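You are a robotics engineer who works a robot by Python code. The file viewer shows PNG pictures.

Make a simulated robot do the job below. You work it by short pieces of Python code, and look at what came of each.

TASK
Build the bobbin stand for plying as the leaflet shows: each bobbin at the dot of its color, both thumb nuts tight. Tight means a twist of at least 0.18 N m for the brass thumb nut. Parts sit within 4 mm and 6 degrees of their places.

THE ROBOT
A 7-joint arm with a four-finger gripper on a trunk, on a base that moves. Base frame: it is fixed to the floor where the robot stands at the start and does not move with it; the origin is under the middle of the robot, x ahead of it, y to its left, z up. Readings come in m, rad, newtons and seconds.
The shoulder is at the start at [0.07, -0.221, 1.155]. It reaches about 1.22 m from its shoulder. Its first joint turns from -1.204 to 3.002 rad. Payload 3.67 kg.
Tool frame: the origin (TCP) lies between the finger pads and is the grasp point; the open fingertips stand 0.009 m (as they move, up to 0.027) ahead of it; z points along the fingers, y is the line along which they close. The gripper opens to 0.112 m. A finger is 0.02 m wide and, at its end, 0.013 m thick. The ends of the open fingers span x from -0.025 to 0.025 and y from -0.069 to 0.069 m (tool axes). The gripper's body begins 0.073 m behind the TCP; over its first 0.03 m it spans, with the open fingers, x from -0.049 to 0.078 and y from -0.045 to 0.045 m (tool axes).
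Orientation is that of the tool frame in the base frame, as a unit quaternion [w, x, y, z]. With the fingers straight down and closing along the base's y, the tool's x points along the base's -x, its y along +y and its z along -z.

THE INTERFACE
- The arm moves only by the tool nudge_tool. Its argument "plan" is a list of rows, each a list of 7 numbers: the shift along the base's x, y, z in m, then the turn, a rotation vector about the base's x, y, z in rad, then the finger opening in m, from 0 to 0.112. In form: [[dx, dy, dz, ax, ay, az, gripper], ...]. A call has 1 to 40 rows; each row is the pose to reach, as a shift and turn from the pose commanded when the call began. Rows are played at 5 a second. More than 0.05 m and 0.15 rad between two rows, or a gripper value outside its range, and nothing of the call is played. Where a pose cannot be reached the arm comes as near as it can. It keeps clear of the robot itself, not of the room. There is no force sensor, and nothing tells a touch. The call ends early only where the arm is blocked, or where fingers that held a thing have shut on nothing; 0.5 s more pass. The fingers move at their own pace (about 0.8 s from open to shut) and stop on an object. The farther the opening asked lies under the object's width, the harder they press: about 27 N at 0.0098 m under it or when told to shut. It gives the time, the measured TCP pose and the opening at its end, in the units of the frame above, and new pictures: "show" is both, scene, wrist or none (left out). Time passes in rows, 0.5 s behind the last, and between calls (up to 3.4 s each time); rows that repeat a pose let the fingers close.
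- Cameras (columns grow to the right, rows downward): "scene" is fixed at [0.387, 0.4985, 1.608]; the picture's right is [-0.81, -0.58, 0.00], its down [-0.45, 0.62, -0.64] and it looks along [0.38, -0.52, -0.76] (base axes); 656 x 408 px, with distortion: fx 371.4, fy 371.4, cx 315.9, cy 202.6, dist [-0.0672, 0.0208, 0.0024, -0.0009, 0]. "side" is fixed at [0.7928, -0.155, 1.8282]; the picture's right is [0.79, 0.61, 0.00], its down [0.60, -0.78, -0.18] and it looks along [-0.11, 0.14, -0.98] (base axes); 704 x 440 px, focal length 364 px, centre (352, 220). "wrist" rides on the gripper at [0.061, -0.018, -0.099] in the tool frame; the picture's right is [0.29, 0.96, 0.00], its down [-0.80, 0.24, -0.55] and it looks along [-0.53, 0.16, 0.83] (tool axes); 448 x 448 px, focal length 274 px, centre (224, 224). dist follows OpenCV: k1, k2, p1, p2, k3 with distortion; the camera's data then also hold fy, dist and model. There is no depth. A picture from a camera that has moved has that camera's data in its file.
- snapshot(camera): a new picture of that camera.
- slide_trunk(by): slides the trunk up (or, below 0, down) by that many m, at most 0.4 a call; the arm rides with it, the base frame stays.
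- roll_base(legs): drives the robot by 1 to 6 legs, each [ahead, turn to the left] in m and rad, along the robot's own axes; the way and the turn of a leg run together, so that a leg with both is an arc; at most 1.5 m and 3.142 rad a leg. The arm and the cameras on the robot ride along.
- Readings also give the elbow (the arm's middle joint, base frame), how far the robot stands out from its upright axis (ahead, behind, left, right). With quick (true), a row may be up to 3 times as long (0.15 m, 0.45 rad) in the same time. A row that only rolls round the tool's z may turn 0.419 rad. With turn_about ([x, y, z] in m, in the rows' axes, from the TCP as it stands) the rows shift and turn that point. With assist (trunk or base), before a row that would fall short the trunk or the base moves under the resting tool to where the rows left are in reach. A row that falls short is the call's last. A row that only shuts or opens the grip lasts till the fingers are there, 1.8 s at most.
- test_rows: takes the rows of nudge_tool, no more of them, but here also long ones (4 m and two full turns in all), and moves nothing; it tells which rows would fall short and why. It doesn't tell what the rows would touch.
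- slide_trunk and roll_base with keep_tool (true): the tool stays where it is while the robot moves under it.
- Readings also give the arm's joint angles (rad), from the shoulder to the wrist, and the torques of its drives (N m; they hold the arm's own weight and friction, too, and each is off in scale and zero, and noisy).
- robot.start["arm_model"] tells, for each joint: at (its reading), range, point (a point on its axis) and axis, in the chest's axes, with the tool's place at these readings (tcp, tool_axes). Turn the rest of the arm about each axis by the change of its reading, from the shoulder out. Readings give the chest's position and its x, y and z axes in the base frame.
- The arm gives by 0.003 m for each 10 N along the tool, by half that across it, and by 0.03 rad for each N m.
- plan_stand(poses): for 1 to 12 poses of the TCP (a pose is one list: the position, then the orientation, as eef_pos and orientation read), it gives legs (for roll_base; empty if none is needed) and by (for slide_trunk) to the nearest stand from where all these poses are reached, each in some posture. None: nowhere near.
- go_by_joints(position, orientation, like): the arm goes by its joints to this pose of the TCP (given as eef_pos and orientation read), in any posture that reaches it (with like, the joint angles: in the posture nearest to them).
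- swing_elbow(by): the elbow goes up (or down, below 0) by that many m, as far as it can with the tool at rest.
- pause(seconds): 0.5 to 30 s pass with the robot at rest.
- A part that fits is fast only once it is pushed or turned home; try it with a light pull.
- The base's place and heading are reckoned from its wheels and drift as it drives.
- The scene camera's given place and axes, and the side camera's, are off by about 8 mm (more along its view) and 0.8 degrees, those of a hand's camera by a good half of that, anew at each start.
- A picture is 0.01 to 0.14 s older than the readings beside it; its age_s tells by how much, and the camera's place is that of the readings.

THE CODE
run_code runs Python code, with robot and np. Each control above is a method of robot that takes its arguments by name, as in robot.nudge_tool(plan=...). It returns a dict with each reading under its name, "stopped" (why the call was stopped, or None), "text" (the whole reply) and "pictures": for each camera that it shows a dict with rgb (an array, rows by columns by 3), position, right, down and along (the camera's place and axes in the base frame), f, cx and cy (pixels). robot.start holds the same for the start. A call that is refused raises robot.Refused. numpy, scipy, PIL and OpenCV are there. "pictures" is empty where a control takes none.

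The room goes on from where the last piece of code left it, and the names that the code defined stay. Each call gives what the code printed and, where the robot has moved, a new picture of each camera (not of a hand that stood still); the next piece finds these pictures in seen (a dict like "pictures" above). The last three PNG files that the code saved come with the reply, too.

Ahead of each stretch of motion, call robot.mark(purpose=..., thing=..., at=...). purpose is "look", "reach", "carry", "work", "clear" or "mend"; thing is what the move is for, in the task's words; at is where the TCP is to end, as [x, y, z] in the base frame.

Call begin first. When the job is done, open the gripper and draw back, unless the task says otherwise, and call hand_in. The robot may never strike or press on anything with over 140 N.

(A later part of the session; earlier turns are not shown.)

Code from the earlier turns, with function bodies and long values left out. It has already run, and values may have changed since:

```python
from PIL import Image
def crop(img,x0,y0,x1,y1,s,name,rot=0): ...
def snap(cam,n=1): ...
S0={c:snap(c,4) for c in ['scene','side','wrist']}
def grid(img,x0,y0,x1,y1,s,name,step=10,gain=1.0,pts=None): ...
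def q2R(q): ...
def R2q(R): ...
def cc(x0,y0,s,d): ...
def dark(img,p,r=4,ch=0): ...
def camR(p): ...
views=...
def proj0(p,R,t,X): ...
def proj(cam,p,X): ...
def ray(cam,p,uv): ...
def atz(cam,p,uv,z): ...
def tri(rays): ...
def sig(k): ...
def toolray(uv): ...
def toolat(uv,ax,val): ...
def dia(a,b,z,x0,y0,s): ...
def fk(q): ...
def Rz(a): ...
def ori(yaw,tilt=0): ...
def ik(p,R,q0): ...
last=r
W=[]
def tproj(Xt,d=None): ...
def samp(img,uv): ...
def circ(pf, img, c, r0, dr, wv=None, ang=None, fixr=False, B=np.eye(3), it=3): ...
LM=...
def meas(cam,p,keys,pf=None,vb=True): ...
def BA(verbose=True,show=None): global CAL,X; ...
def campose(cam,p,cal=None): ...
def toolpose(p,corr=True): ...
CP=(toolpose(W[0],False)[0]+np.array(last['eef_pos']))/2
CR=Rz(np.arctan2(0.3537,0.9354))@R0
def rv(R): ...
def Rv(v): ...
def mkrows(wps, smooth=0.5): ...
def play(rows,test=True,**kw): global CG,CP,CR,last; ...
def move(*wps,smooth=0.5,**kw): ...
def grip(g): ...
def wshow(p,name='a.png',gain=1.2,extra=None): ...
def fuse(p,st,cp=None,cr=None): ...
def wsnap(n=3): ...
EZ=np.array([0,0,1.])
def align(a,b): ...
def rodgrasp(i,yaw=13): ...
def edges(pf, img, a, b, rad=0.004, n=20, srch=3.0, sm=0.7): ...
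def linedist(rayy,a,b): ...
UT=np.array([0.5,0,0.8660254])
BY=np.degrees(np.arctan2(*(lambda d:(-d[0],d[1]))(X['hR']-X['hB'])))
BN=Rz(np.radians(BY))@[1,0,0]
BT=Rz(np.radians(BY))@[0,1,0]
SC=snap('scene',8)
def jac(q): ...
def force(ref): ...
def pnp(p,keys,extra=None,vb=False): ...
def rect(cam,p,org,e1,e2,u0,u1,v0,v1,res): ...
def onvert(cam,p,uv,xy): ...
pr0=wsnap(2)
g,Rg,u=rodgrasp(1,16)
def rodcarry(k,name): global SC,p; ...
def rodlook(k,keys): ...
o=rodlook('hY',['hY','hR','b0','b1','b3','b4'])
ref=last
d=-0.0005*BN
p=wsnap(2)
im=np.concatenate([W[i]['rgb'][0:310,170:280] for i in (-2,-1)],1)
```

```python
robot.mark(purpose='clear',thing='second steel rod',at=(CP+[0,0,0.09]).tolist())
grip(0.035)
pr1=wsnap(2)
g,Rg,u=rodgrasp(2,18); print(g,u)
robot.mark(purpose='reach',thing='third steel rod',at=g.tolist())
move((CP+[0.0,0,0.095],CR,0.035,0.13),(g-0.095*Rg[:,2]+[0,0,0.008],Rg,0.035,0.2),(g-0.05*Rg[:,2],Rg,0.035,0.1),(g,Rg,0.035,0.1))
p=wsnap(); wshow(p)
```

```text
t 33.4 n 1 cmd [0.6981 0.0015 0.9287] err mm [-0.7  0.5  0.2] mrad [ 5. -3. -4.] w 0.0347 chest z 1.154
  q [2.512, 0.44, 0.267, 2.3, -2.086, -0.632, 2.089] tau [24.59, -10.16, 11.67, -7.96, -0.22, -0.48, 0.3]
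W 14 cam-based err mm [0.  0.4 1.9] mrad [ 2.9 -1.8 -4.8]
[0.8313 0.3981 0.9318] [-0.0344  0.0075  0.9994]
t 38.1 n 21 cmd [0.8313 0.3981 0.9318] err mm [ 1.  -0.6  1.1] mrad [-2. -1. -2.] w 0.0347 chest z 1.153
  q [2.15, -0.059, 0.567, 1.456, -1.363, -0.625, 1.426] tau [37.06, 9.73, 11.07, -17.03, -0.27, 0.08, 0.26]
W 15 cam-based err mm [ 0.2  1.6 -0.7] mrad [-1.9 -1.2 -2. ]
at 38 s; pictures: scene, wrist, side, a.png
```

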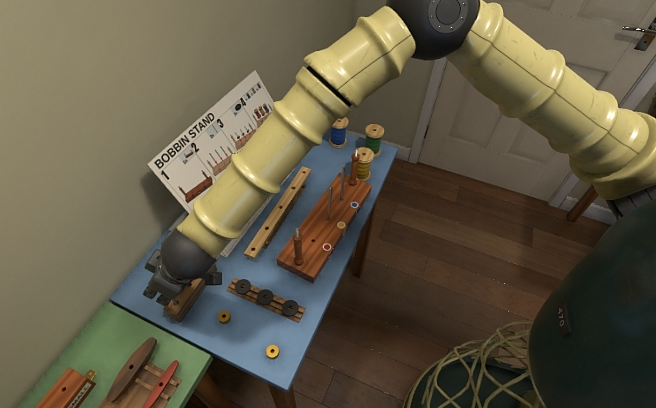

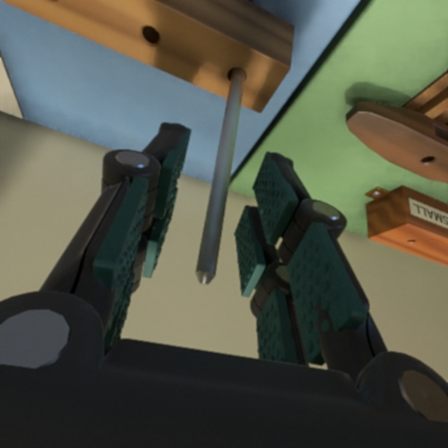

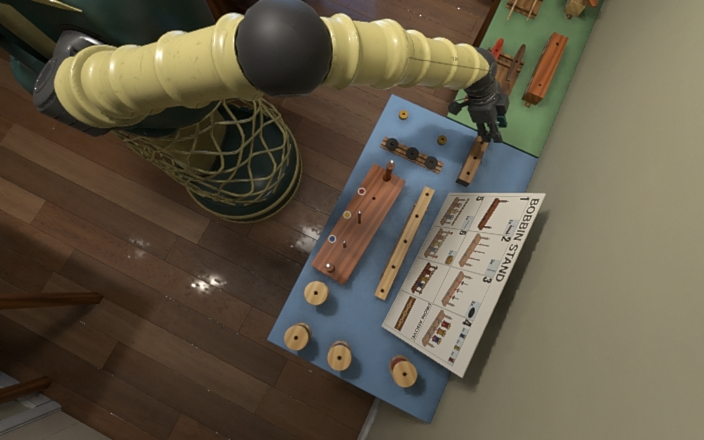

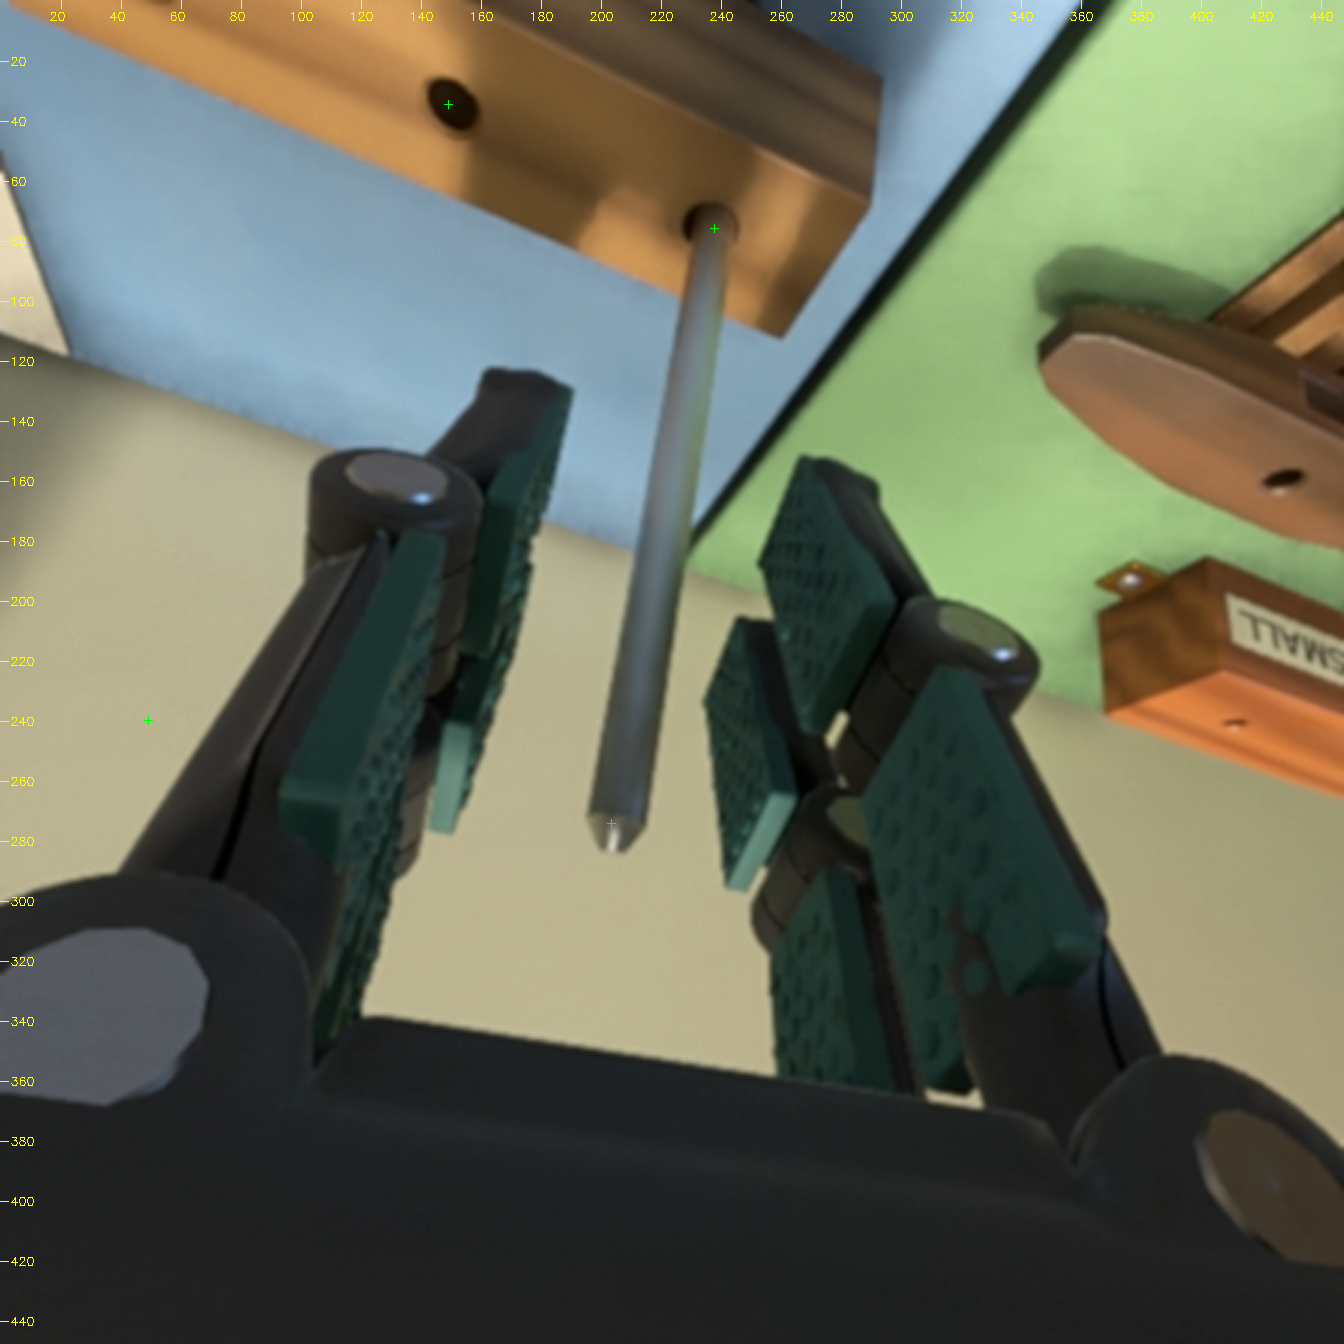

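```python
grip(0.0)
assert 0.003<last['width']<0.011
Rh=ori(BY,30); h=X['hR']+[0,0,0.131]-Rh@np.array([0,0,0.004])
robot.mark(purpose='carry',thing='third steel rod',at=(h-[0,0,0.038]).tolist())
move((CP+u*0.07,CR,0,0.1),([0.745,0.135,1.005],Rh,0,0.17),(h+[0,0,0.02],Rh,0,0.13),(h,Rh,0,0.07))
p=wsnap(); SC=snap('scene',12)
o=rodlook('hR',['hR','b0','b1','b2','b4'])
```

```text
t 38.8 n 1 cmd [0.8313 0.3981 0.9318] err mm [ 1.3 -0.6  0.7] mrad [-2. -1. -2.] w 0.008 chest z 1.153
  q [2.149, -0.059, 0.567, 1.456, -1.363, -0.623, 1.424] tau [36.56, 10.01, 10.89, -16.91, -0.24, 0.03, 0.25]
t 43.1 n 19 cmd [0.6896 0.0792 0.9682] err mm [0.2 0.  2. ] mrad [-2. -1. -1.] w 0.008 chest z 1.153
  q [2.567, 0.223, 0.325, 2.239, -1.843, -0.534, 2.058] tau [24.41, -1.1, 8.58, -11.88, -0.08, -0.26, 0.23]
W 16 cam-based err mm [ 1.2 -0.3  1.4] mrad [-2.5  1.9 -1.1]
pnp [0.6895 0.0795 0.9695] vs cmd [-0.1  0.3  1.3] [-1.6  1.  -2.7] rms 0.13
nominal tip - hole [-0.1801  0.158   9.3242]
at 43 s; pictures: scene, wrist, side, a.png, b.png, c.png
```

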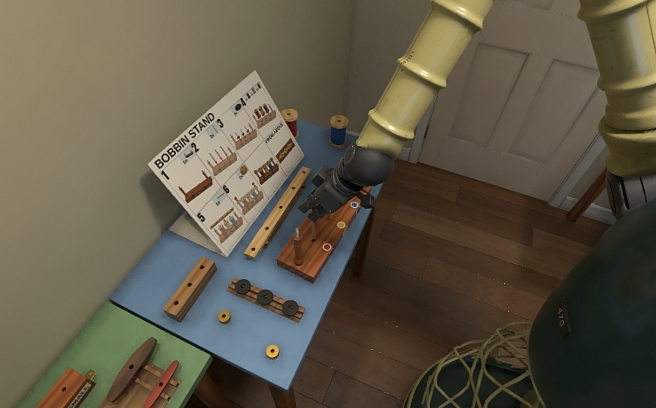

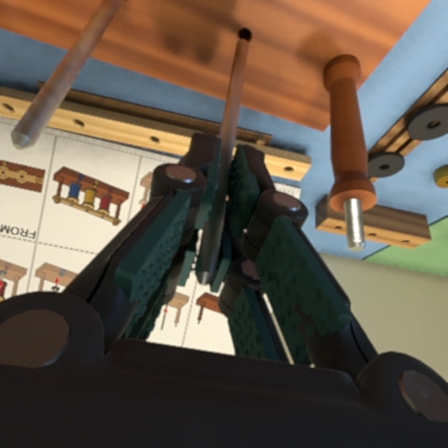

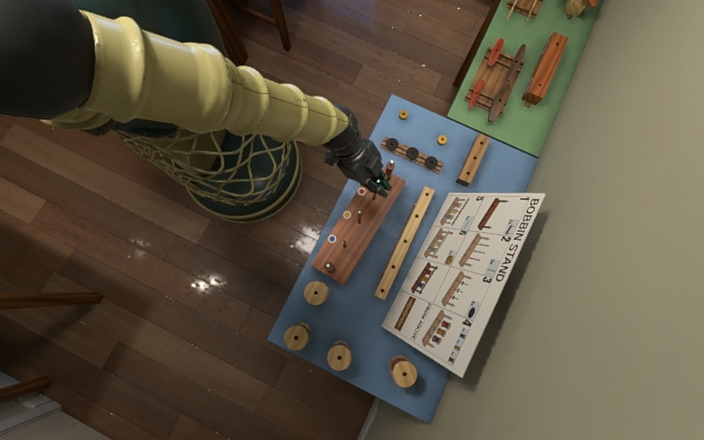

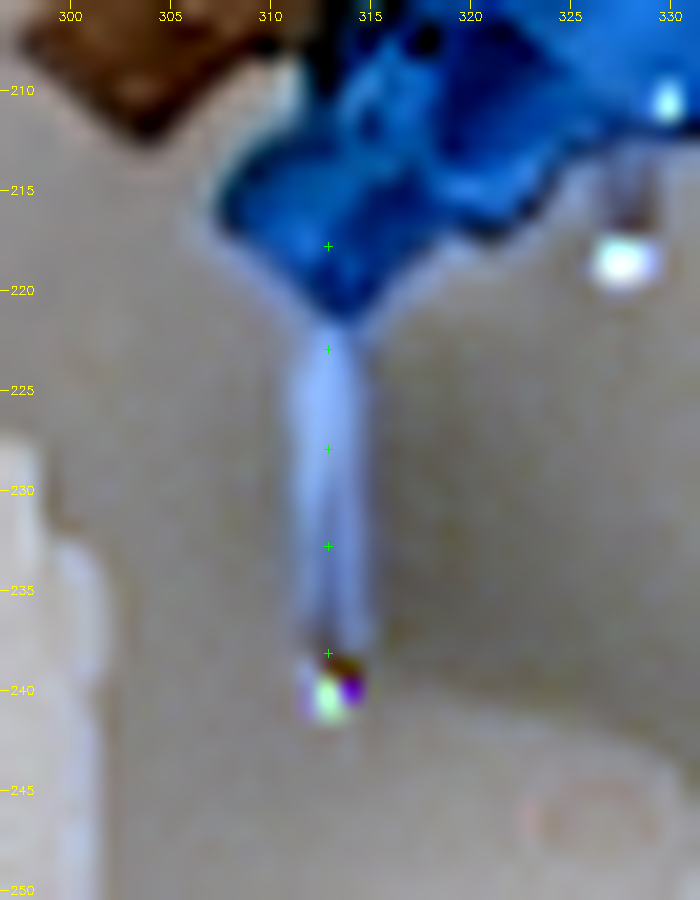

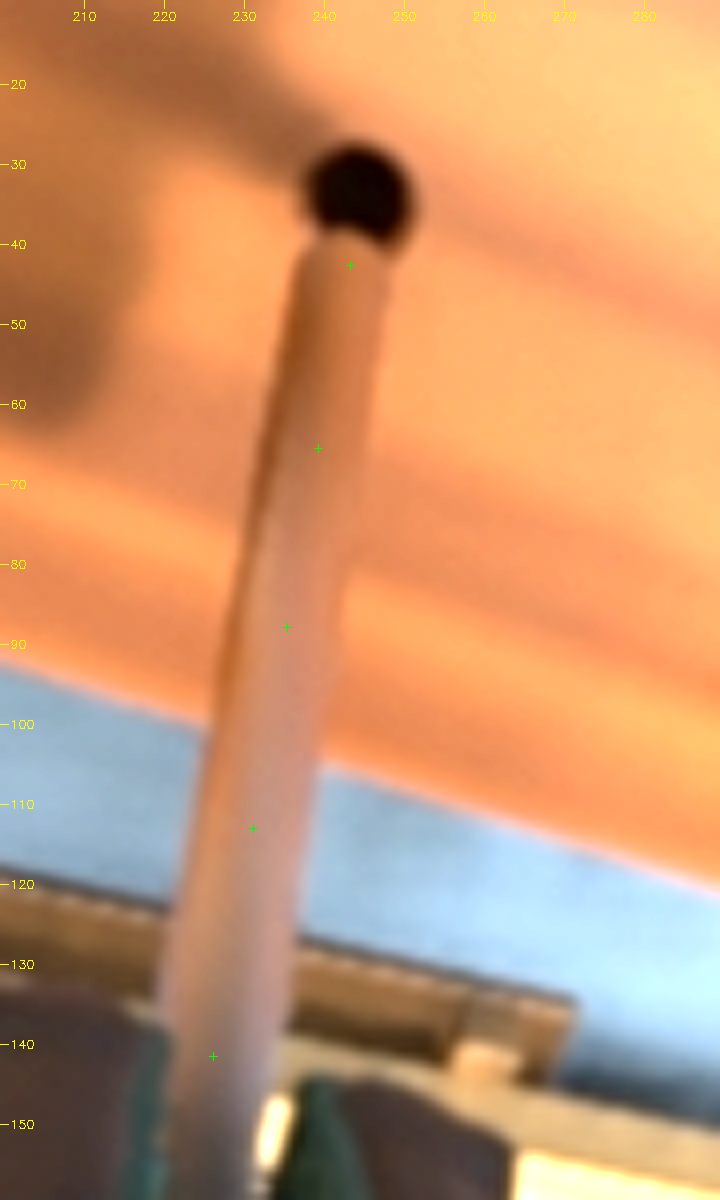

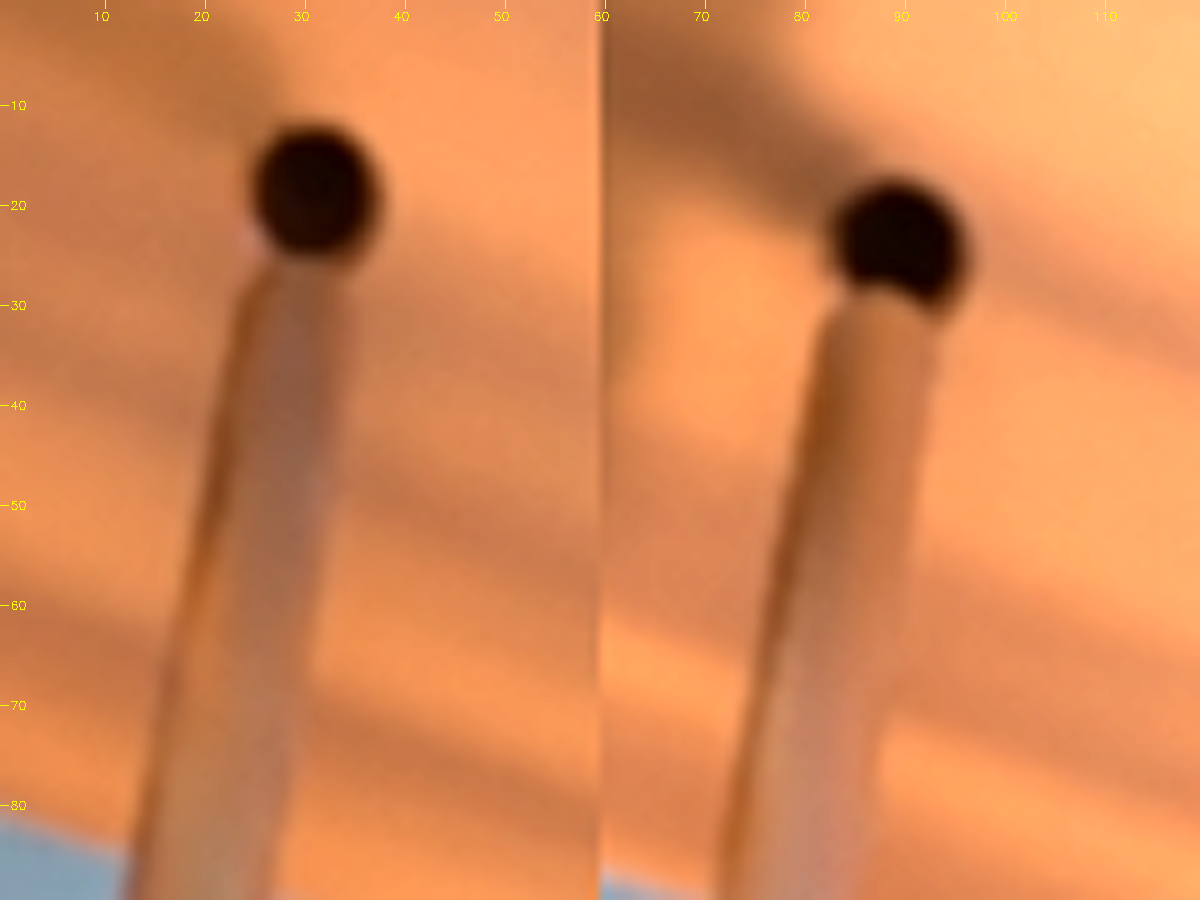

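```python
views.append(dict(cam='wrist',p=p,obs=o)); p16=p
ref=last
d=0.0007*BN+0.0003*BT
move((CP+d+[0,0,-0.006],CR,0,0.03),(CP+d+[0,0,-0.016],CR,0,0.025),(CP+d+[0,0,-0.0405],CR,0,0.04),smooth=0.3); print(force(ref))
p=wsnap(2); pnp(p,['b0','b1','b2']); wshow(p)
im=np.concatenate([W[i]['rgb'][0:310,170:280] for i in (-2,-1)],1); grid(im,0,0,220,310,4,'c.png',gain=1.7)
grid(p16['rgb'],310,60,448,260,6,'b.png',gain=1.5)
```

```text
t 44.9 n 8 cmd [0.6902 0.0796 0.9277] err mm [-1.2  0.4  4.4] mrad [ 0. -3. -1.] w 0.008 chest z 1.1543
  q [2.482, 0.243, 0.339, 2.238, -1.986, -0.585, 2.175] tau [20.8, -4.21, 7.68, -5.15, 0.44, 0.34, 0.14]
[8.5034 2.9351 3.042 ]
W 17 cam-based err mm [0.2 0.2 5.2] mrad [-1.  -5.3 -2.2]
pnp [0.6955 0.0786 0.9286] vs cmd [ 5.3 -0.9  0.9] [ 2.  -2.5  0.4] rms 0.8
at 45 s; pictures: scene, wrist, side, a.png, c.png, b.png
```

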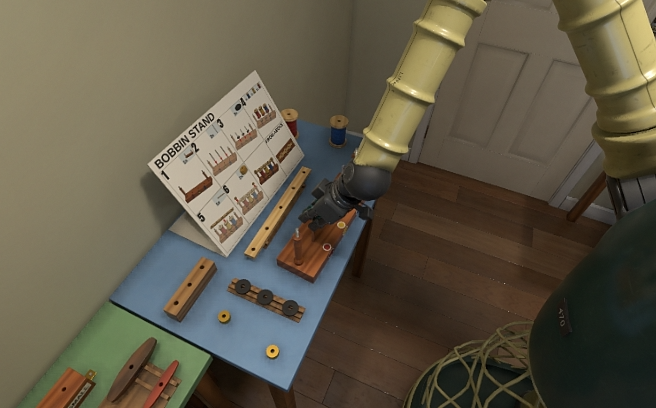

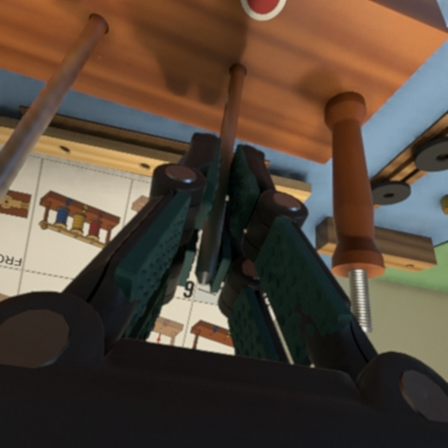

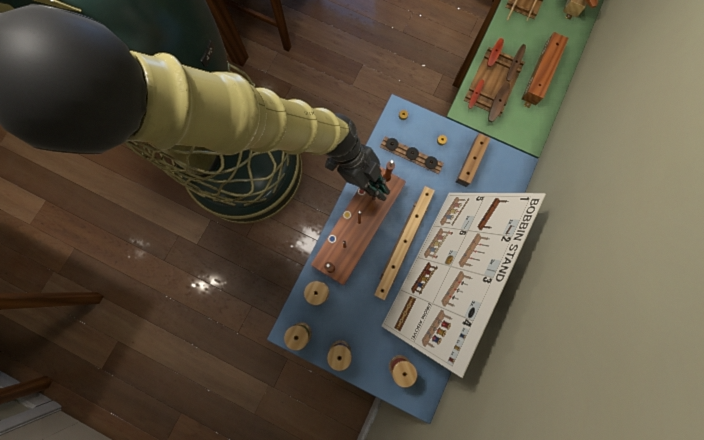

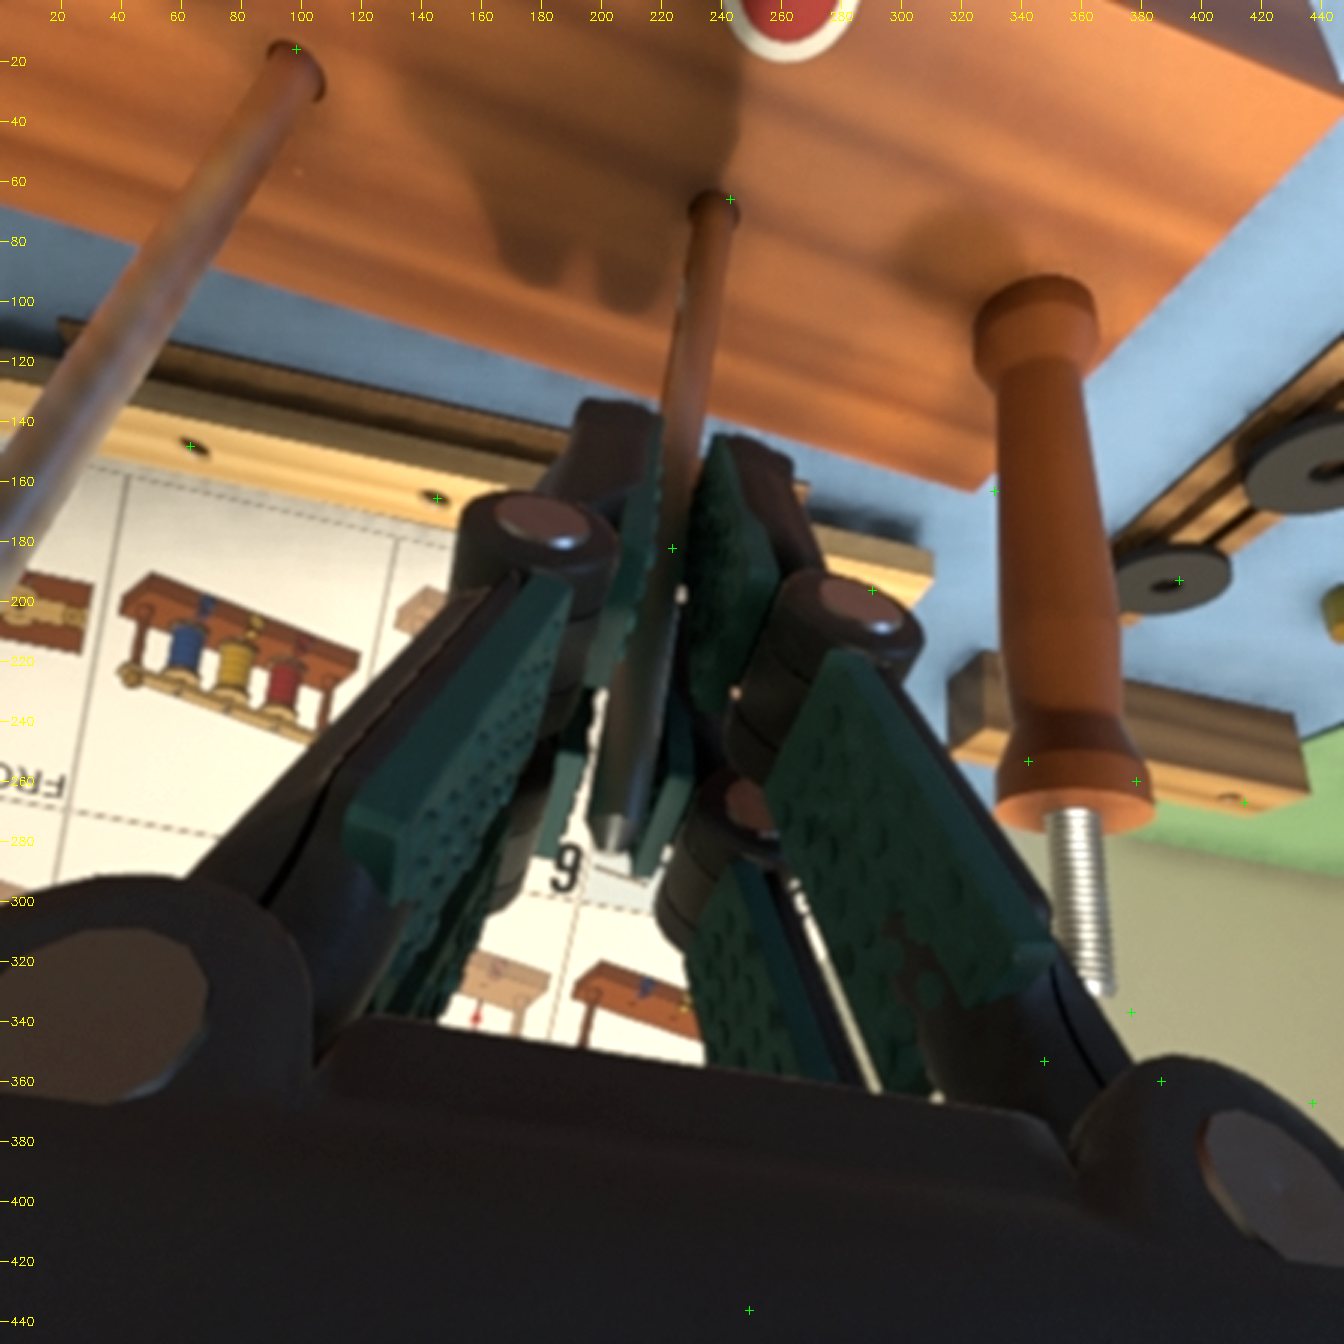

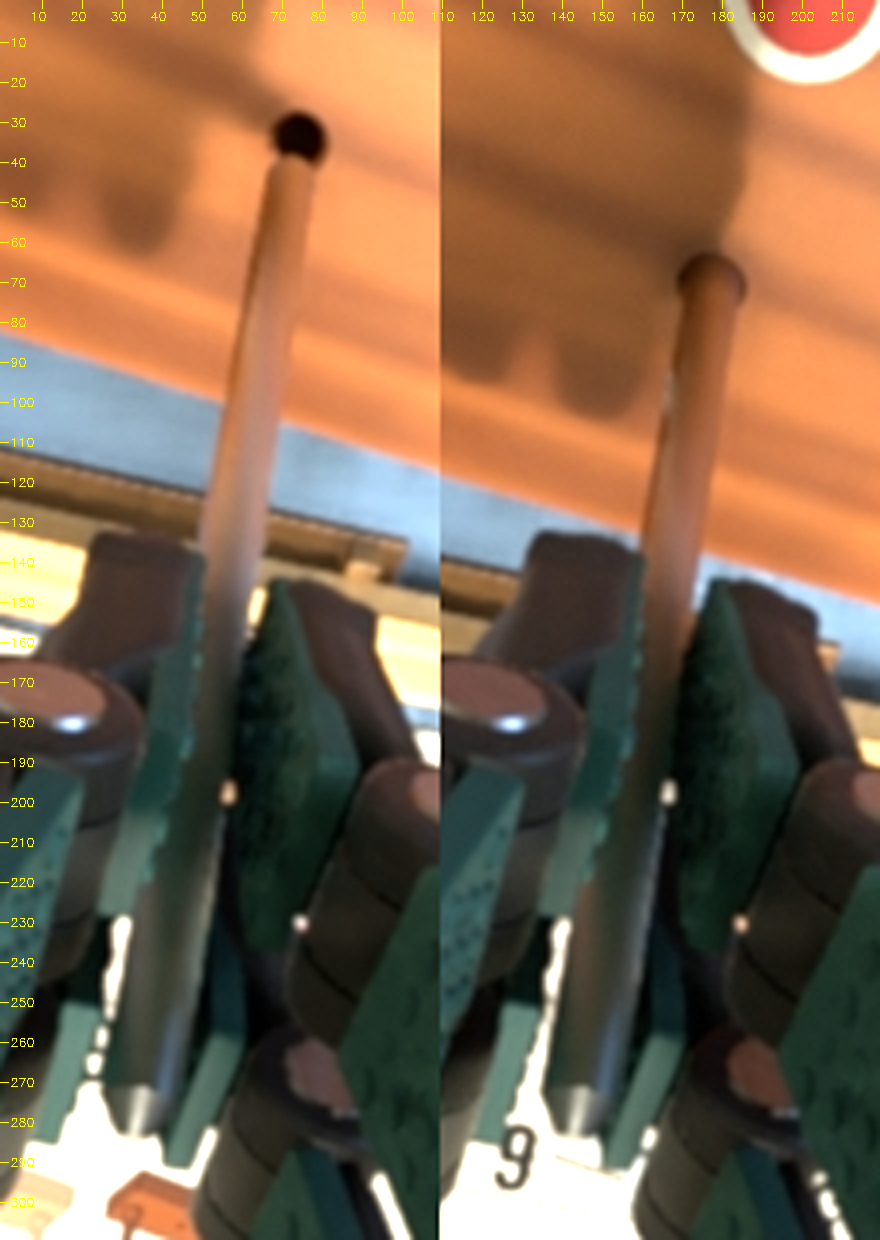

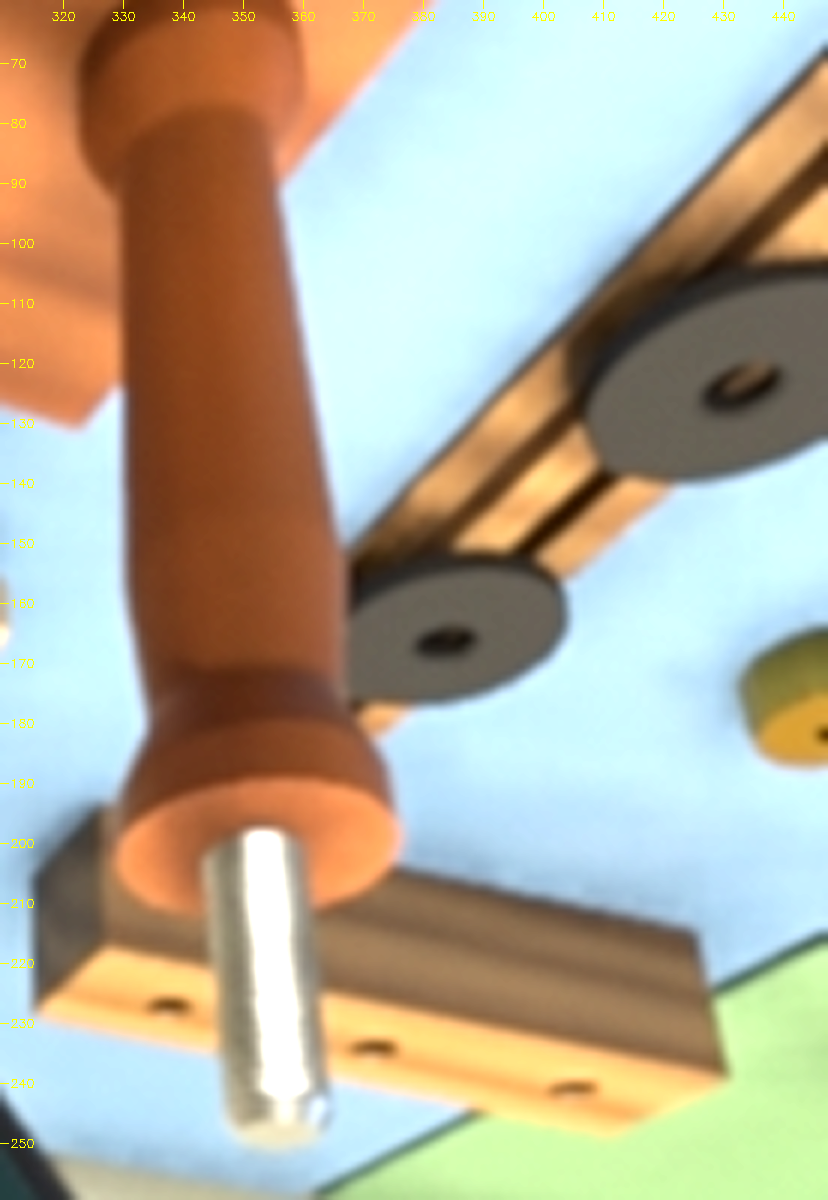

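```python
p.pop('dv')
views[-1]['obs'].update(cc(310,60,6,dict(c2=(80,431),rb0=(169,1007),rb1=(374,1049),rb2=(573,1090))))
robot.mark(purpose='clear',thing='third steel rod',at=(CP+[0,0,0.09]).tolist())
grip(0.035)
pr2=wsnap(2)
WY=11.3; Rw=ori(WY)
g=np.array([*X['w2'][:2],0.832])
robot.mark(purpose='reach',thing='first washer',at=g.tolist())
move((CP+[0,0,0.10],CR,0.035,0.13),([g[0],g[1]-0.005,1.02],Rw,0.06,0.18),(g+[0,0,0.045],Rw,0.06,0.15))
p=wsnap(); wshow(p)
```

```text
t 45.8 n 1 cmd [0.6902 0.0796 0.9277] err mm [ 0.1 -0.5 -0.7] mrad [-2. -3. -1.] w 0.0349 chest z 1.1539
  q [2.475, 0.246, 0.34, 2.239, -1.997, -0.588, 2.183] tau [26.42, -1.98, 9.65, -9.17, -0.1, -0.42, 0.22]
W 18 cam-based err mm [1.4 1.  1.1] mrad [ 0.1 -3.  -0.3]
t 49.5 n 16 cmd [0.6333 0.2471 0.877 ] err mm [ 2.2 -1.  -1.2] mrad [-2. -2.  1.] w 0.0608 chest z 1.1552
  q [2.203, 0.164, 0.637, 1.866, -0.969, -0.747, 1.283] tau [32.27, 4.59, 14.61, -10.16, 0.11, 0.02, 0.23]
W 19 cam-based err mm [ 0.5 -0.7  0.5] mrad [-4.7 -1.   0.2]
at 49 s; pictures: scene, wrist, side, a.png
```

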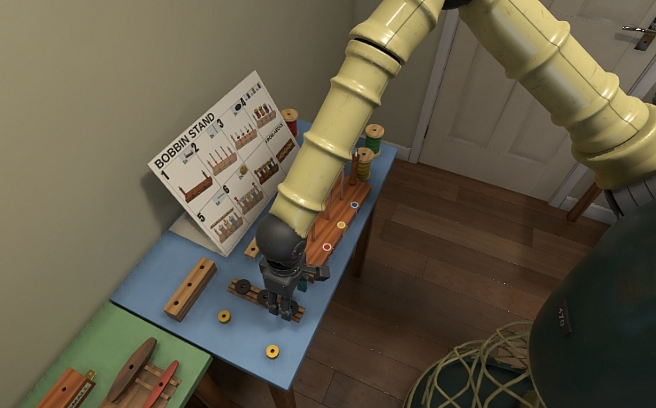

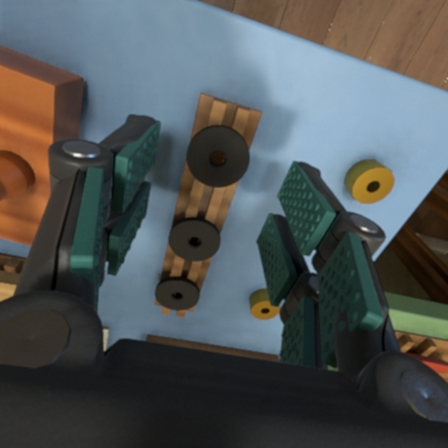

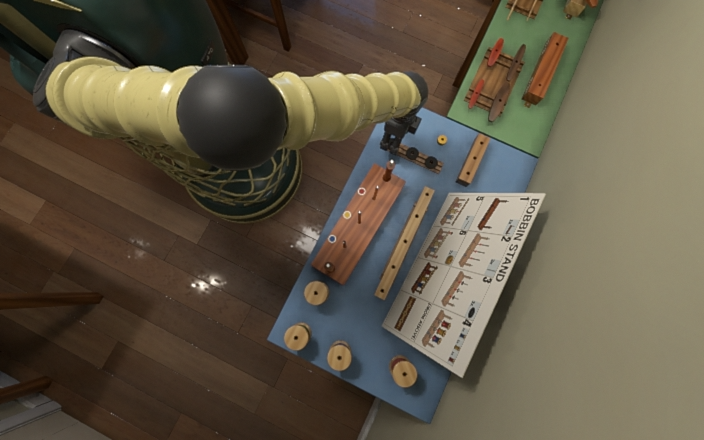

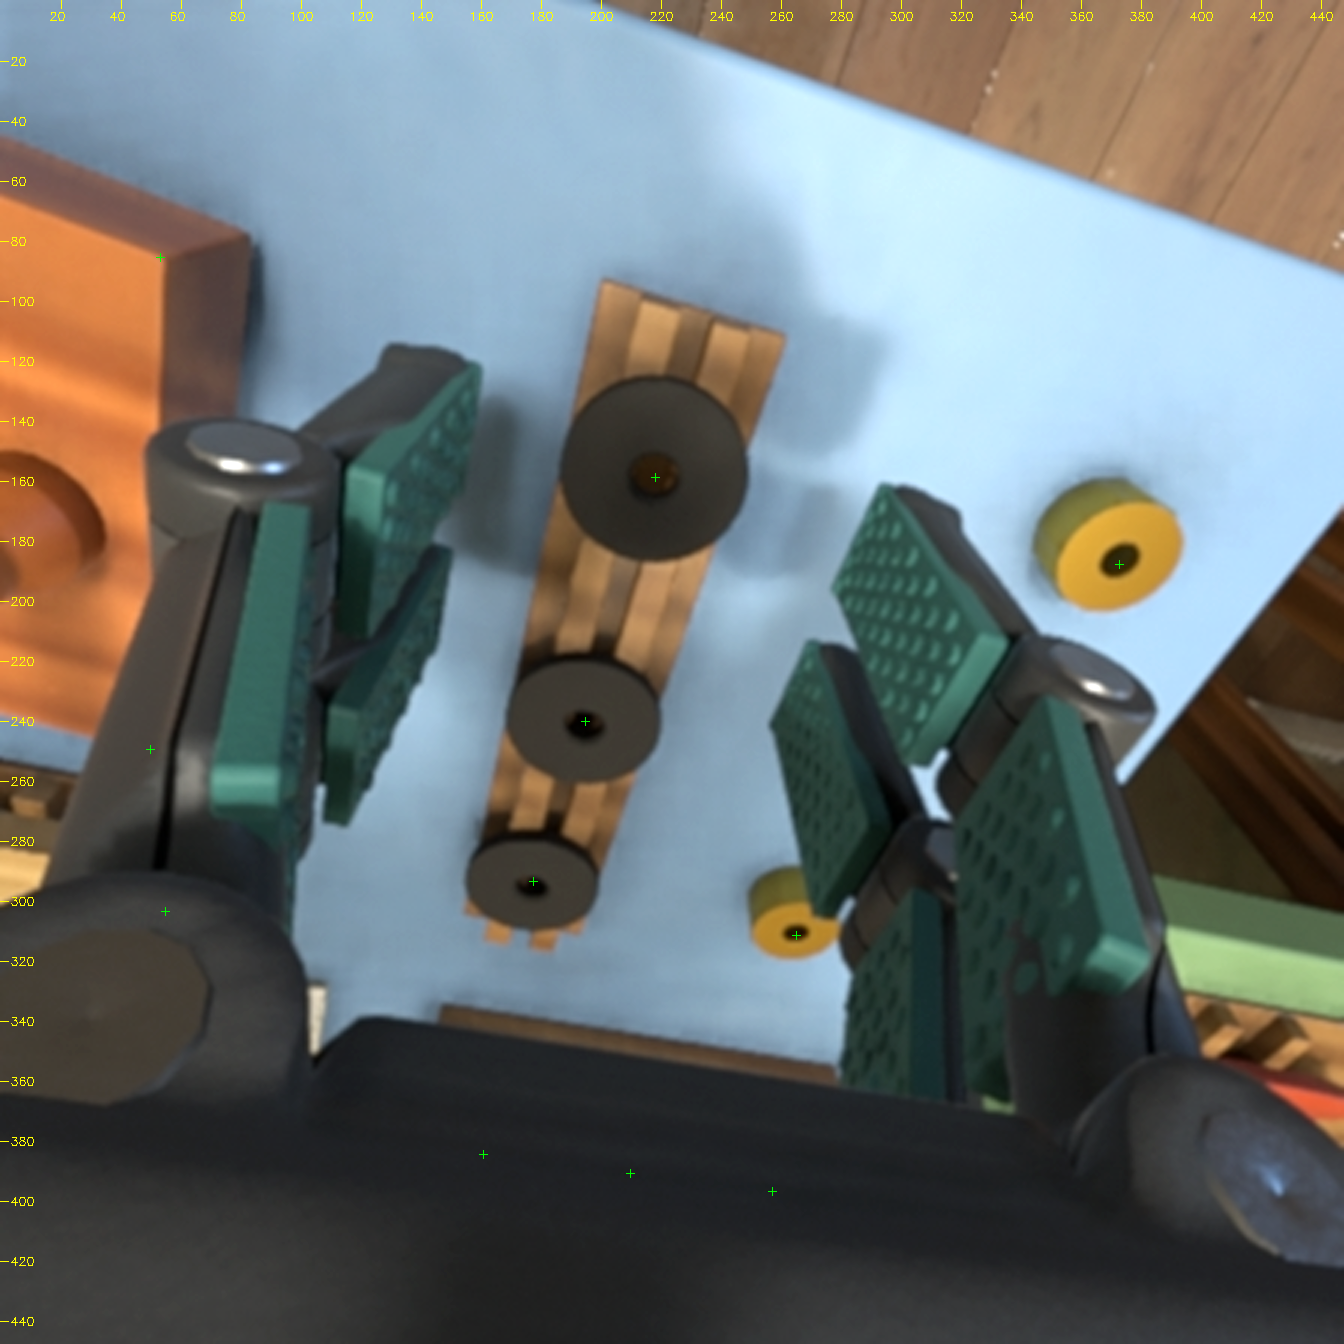

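```python
LM['v']=(0.005,0.002,None)
for i in range(3): X['v%d'%i]=X['w%d'%i]+[0,0,0.002]
_sig=sig
def sig(k): return 0.3 if k[0] in 'vp' else _sig(k)
LM['n']=(0.004,0.0025,(1,1,0))
o=meas('wrist',p,['v0','v1','v2','n0','n1']); o.update(cc(0,0,3,dict(c3=(163,258))))
views.append(dict(cam='wrist',p=p,obs=o))
views[4]['obs'].update(meas('wrist',W[1],['v0','v1','v2']))
views[-2]['obs'].update(meas('wrist',p16,['v0','v1']))
BA(show='hvwnsb')
print('table',onvert('wrist',p,(250/3-.5,234/3-.5),X['c3']))
pf=lambda Z: proj('wrist',p,Z)
print(circ(pf,p['rgb'],X['v2'],0.02,0.003,(1,1,1),ang=range(-90,100,5)), circ(pf,p['rgb'],X['n1'],0.014,0.002,(-1,-.5,0.5)))
def ring(c,r,n=24): A=np.linspace(0,2*np.pi,n,endpoint=False); return c+r*np.stack([np.cos(A),np.sin(A),0*A],1)
grid(p['rgb'],150,85,290,325,5,'a.png',gain=1.8,pts=pf(np.vstack([ring(X['v%d'%i],0.0197) for i in range(3)]+[X['v%d'%i] for i in range(3)])))
grid(p16['rgb'],360,60,448,190,9,'b.png',gain=1.3,pts=proj('wrist',p16,np.vstack([ring(X['v%d'%i],0.0197) for i in range(2)]+[ring(X['v%d'%i]-[0,0,.004],0.0197)[12:21] for i in range(2)])))
```

```text
v0 [0.4 0.2] r 4.12 e 0.08 | v1 [0.  0.4] r 4.33 e 0.18 | v2 [-0.6 -0.5] r 5.34 e 0.15 | n0 [-0.9 -0.4] r 3.52 e 0.06 | n1 [-0.8 -0.5] r 3.97 e 0.05 | 
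v0 [-0.3  0.3] r 5.11 e 0.09 | v1 [-0.8  1.1] r 5.26 e 0.07 | v2 [-0.4 -0.2] r 4.22 e 0.1 | 
v0 [0.3 2. ] r 4.35 e 0.07 | v1 [0.1 1.9] r 4.47 e 0.11 | 
scene rms 0.19 [-0.  0. -0. -0.  0.  0.] {}
side rms 0.25 [-0.  0. -0.  0.  0.  0.] {}
wrist rms 0.19 [ 0.1  2.   0.  -0.1 -0.6  2.7] {}
wrist rms 0.33 [ 0.1  0.   0.4  0.7 -0.1 -0.5] {}
wrist rms 0.2 [-0.5 -0.4 -0.4 -0.6  0.5  0.5] {}
wrist rms 0.57 [ 0.3  0.1 -0.2  0.1 -0.1 -0.1] {}
wrist rms 0.11 [ 0.   0.  -0.  -0.1  0.3  0.4] {}
wrist rms 0.07 [ 0.4 -0.1  0.3  0.  -0.4  0.3] {}
wrist rms 0.21 [-0.5  0.2 -0.   0.2  0.6 -0.7] {}
wrist rms 0.07 [ 0.2  0.   0.   0.  -0.2 -0.2] {}
scene [ 0.0008  0.0045 -0.0049 -0.0027  0.003  -0.0082] [0.0025 0.0024 0.0018 0.0024 0.0026 0.0019]
side [-0.001  -0.0001  0.0126  0.0081  0.0027 -0.006 ] [0.0032 0.0031 0.0018 0.0031 0.0033 0.0018]
wrist [ 0.0032 -0.0004  0.0032 -0.0098  0.0067  0.0074] [0.0003 0.0003 0.0003 0.0018 0.0015 0.0012]
b0 [ 0.862  -0.1066  0.8233] [0.8 0.5 0.7]
b1 [ 0.8474 -0.038   0.8233] [0.8 0.5 0.7]
b2 [0.8315 0.0383 0.8233] [0.7 0.4 0.7]
b3 [0.8152 0.1147 0.8234] [0.6 0.4 0.7]
b4 [0.8013 0.1831 0.8233] [0.6 0.5 0.7]
hB [ 0.7094 -0.0757  0.8337] [0.6 0.4 0.7]
hR [0.6915 0.0792 0.8337] [0.5 0.4 0.7]
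hY [0.7005 0.0017 0.8336] [0.5 0.4 0.7]
n0 [0.7405 0.3499 0.8134] [0.8 0.8 0.9]
n1 [0.6032 0.3446 0.8134] [0.6 0.8 0.9]
sB [ 0.7175 -0.1451  0.9651] [1.1 0.6 0.8]
sR [0.6844 0.1491 0.9651] [0.6 0.5 0.8]
v0 [0.7555 0.2709 0.8159] [0.7 0.6 0.8]
v1 [0.696  0.2605 0.8158] [0.6 0.6 0.8]
v2 [0.6328 0.2465 0.8147] [0.6 0.6 1.2]
w0 [0.7567 0.2712 0.8119] [0.8 0.7 1.1]
w1 [0.6969 0.2604 0.8119] [0.7 0.7 1. ]
w2 [0.6332 0.247  0.8119] [0.7 0.8 1. ]
table [0.6302 0.1616 0.8021]
(array([0.6327, 0.2467, 0.8147]), np.float64(0.018975920673624157), np.float64(6.450384247281768e-05)) (array([0.6028, 0.3437, 0.8134]), np.float64(0.012553778311619359), np.float64(0.00013338959471458078))
at 49 s; pictures: a.png, b.png
```

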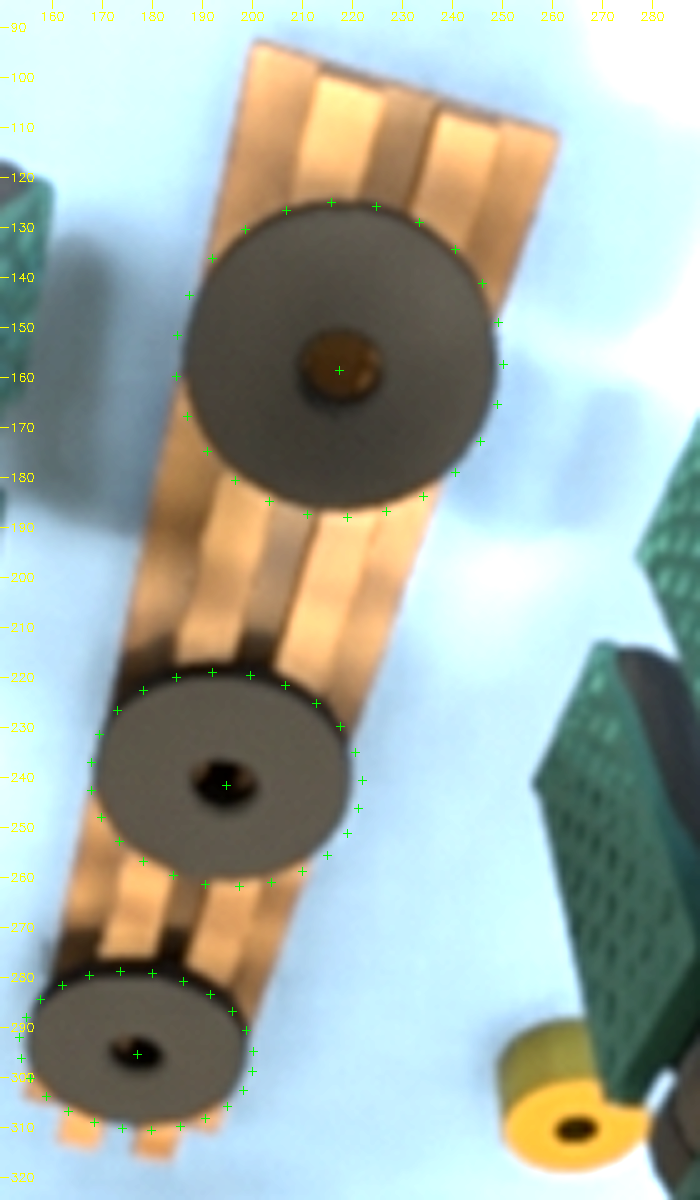

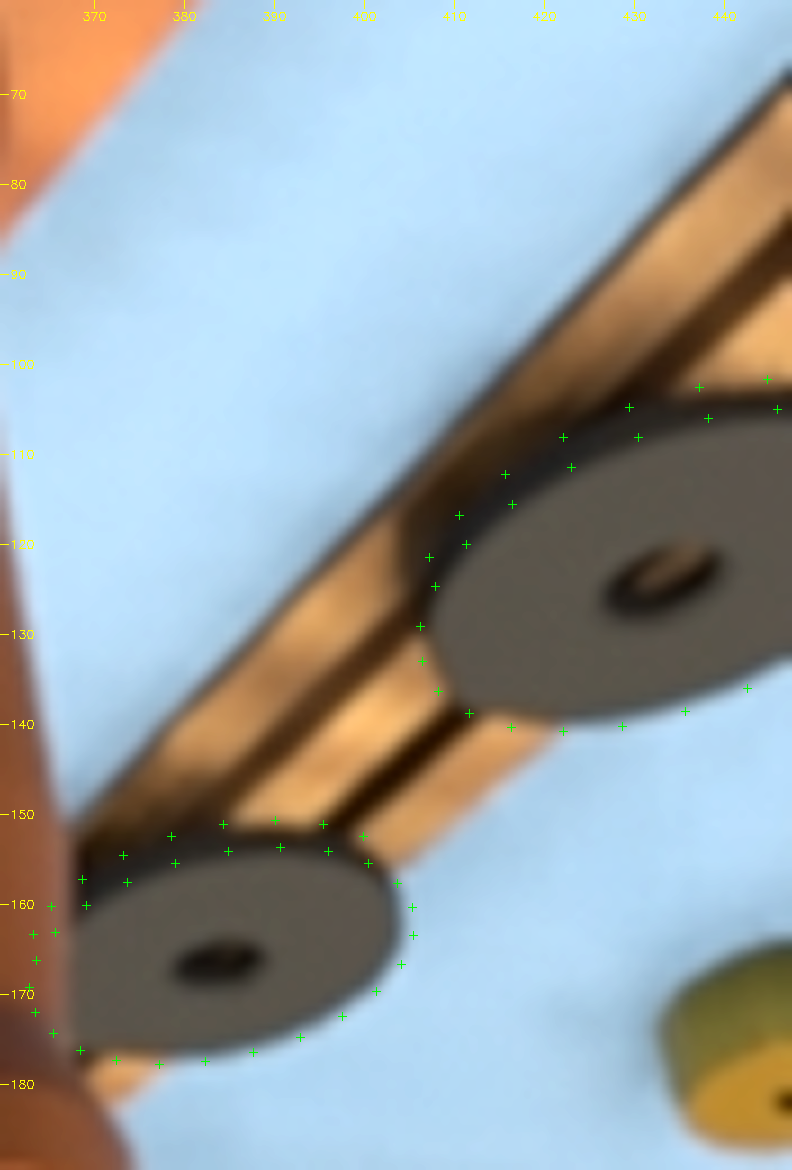

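```python
pnp(pr0,['hY','dY','b3','b4']); pnp(pr1,['hR','dR','b0','b4'])
SD=snap('side',10); SC=snap('scene',10)
def tile(items,name,half=14,s=14,gain=1.6,cols=3):
    ims=[]
    for cam,pp,Z in items:
        uv=proj(cam,pp,Z); c=np.clip(uv[0].round().astype(int),half,np.array(pp['rgb'].shape[1::-1])-half)
        grid(pp['rgb'],c[0]-half,c[1]-half,c[0]+half,c[1]+half,s,'/tmp/t.png',step=5,gain=gain,pts=uv); ims.append(np.array(Image.open('/tmp/t.png')))
    while len(ims)%cols: ims.append(ims[0]*0)
    Image.fromarray(np.vstack([np.hstack(ims[i:i+cols]) for i in range(0,len(ims),cols)])).save(name)
T={k:np.array([*X['h'+k][:2],0.9597]) for k in 'BYR'}
tile([('wrist',pr0,T['B']),('wrist',pr1,T['Y']),('wrist',pr2,T['R']),('wrist',W[12],T['B']),('wrist',W[16],T['Y']),('wrist',W[17],T['R'])]+[('side',SD,np.array([T[k],X['h'+k]])) for k in 'BYR'],'a.png')
```

```text
pnp [ 0.7104 -0.0759  0.9239] vs cmd [-0.7 -0.5 -0.6] [-1.6 -0.1  0.2] rms 0.07
pnp [0.6973 0.0012 0.9291] vs cmd [-0.8 -0.3  0.4] [ 4.1 -2.2 -3.8] rms 0.11
at 49 s; pictures: t.png, a.png
```

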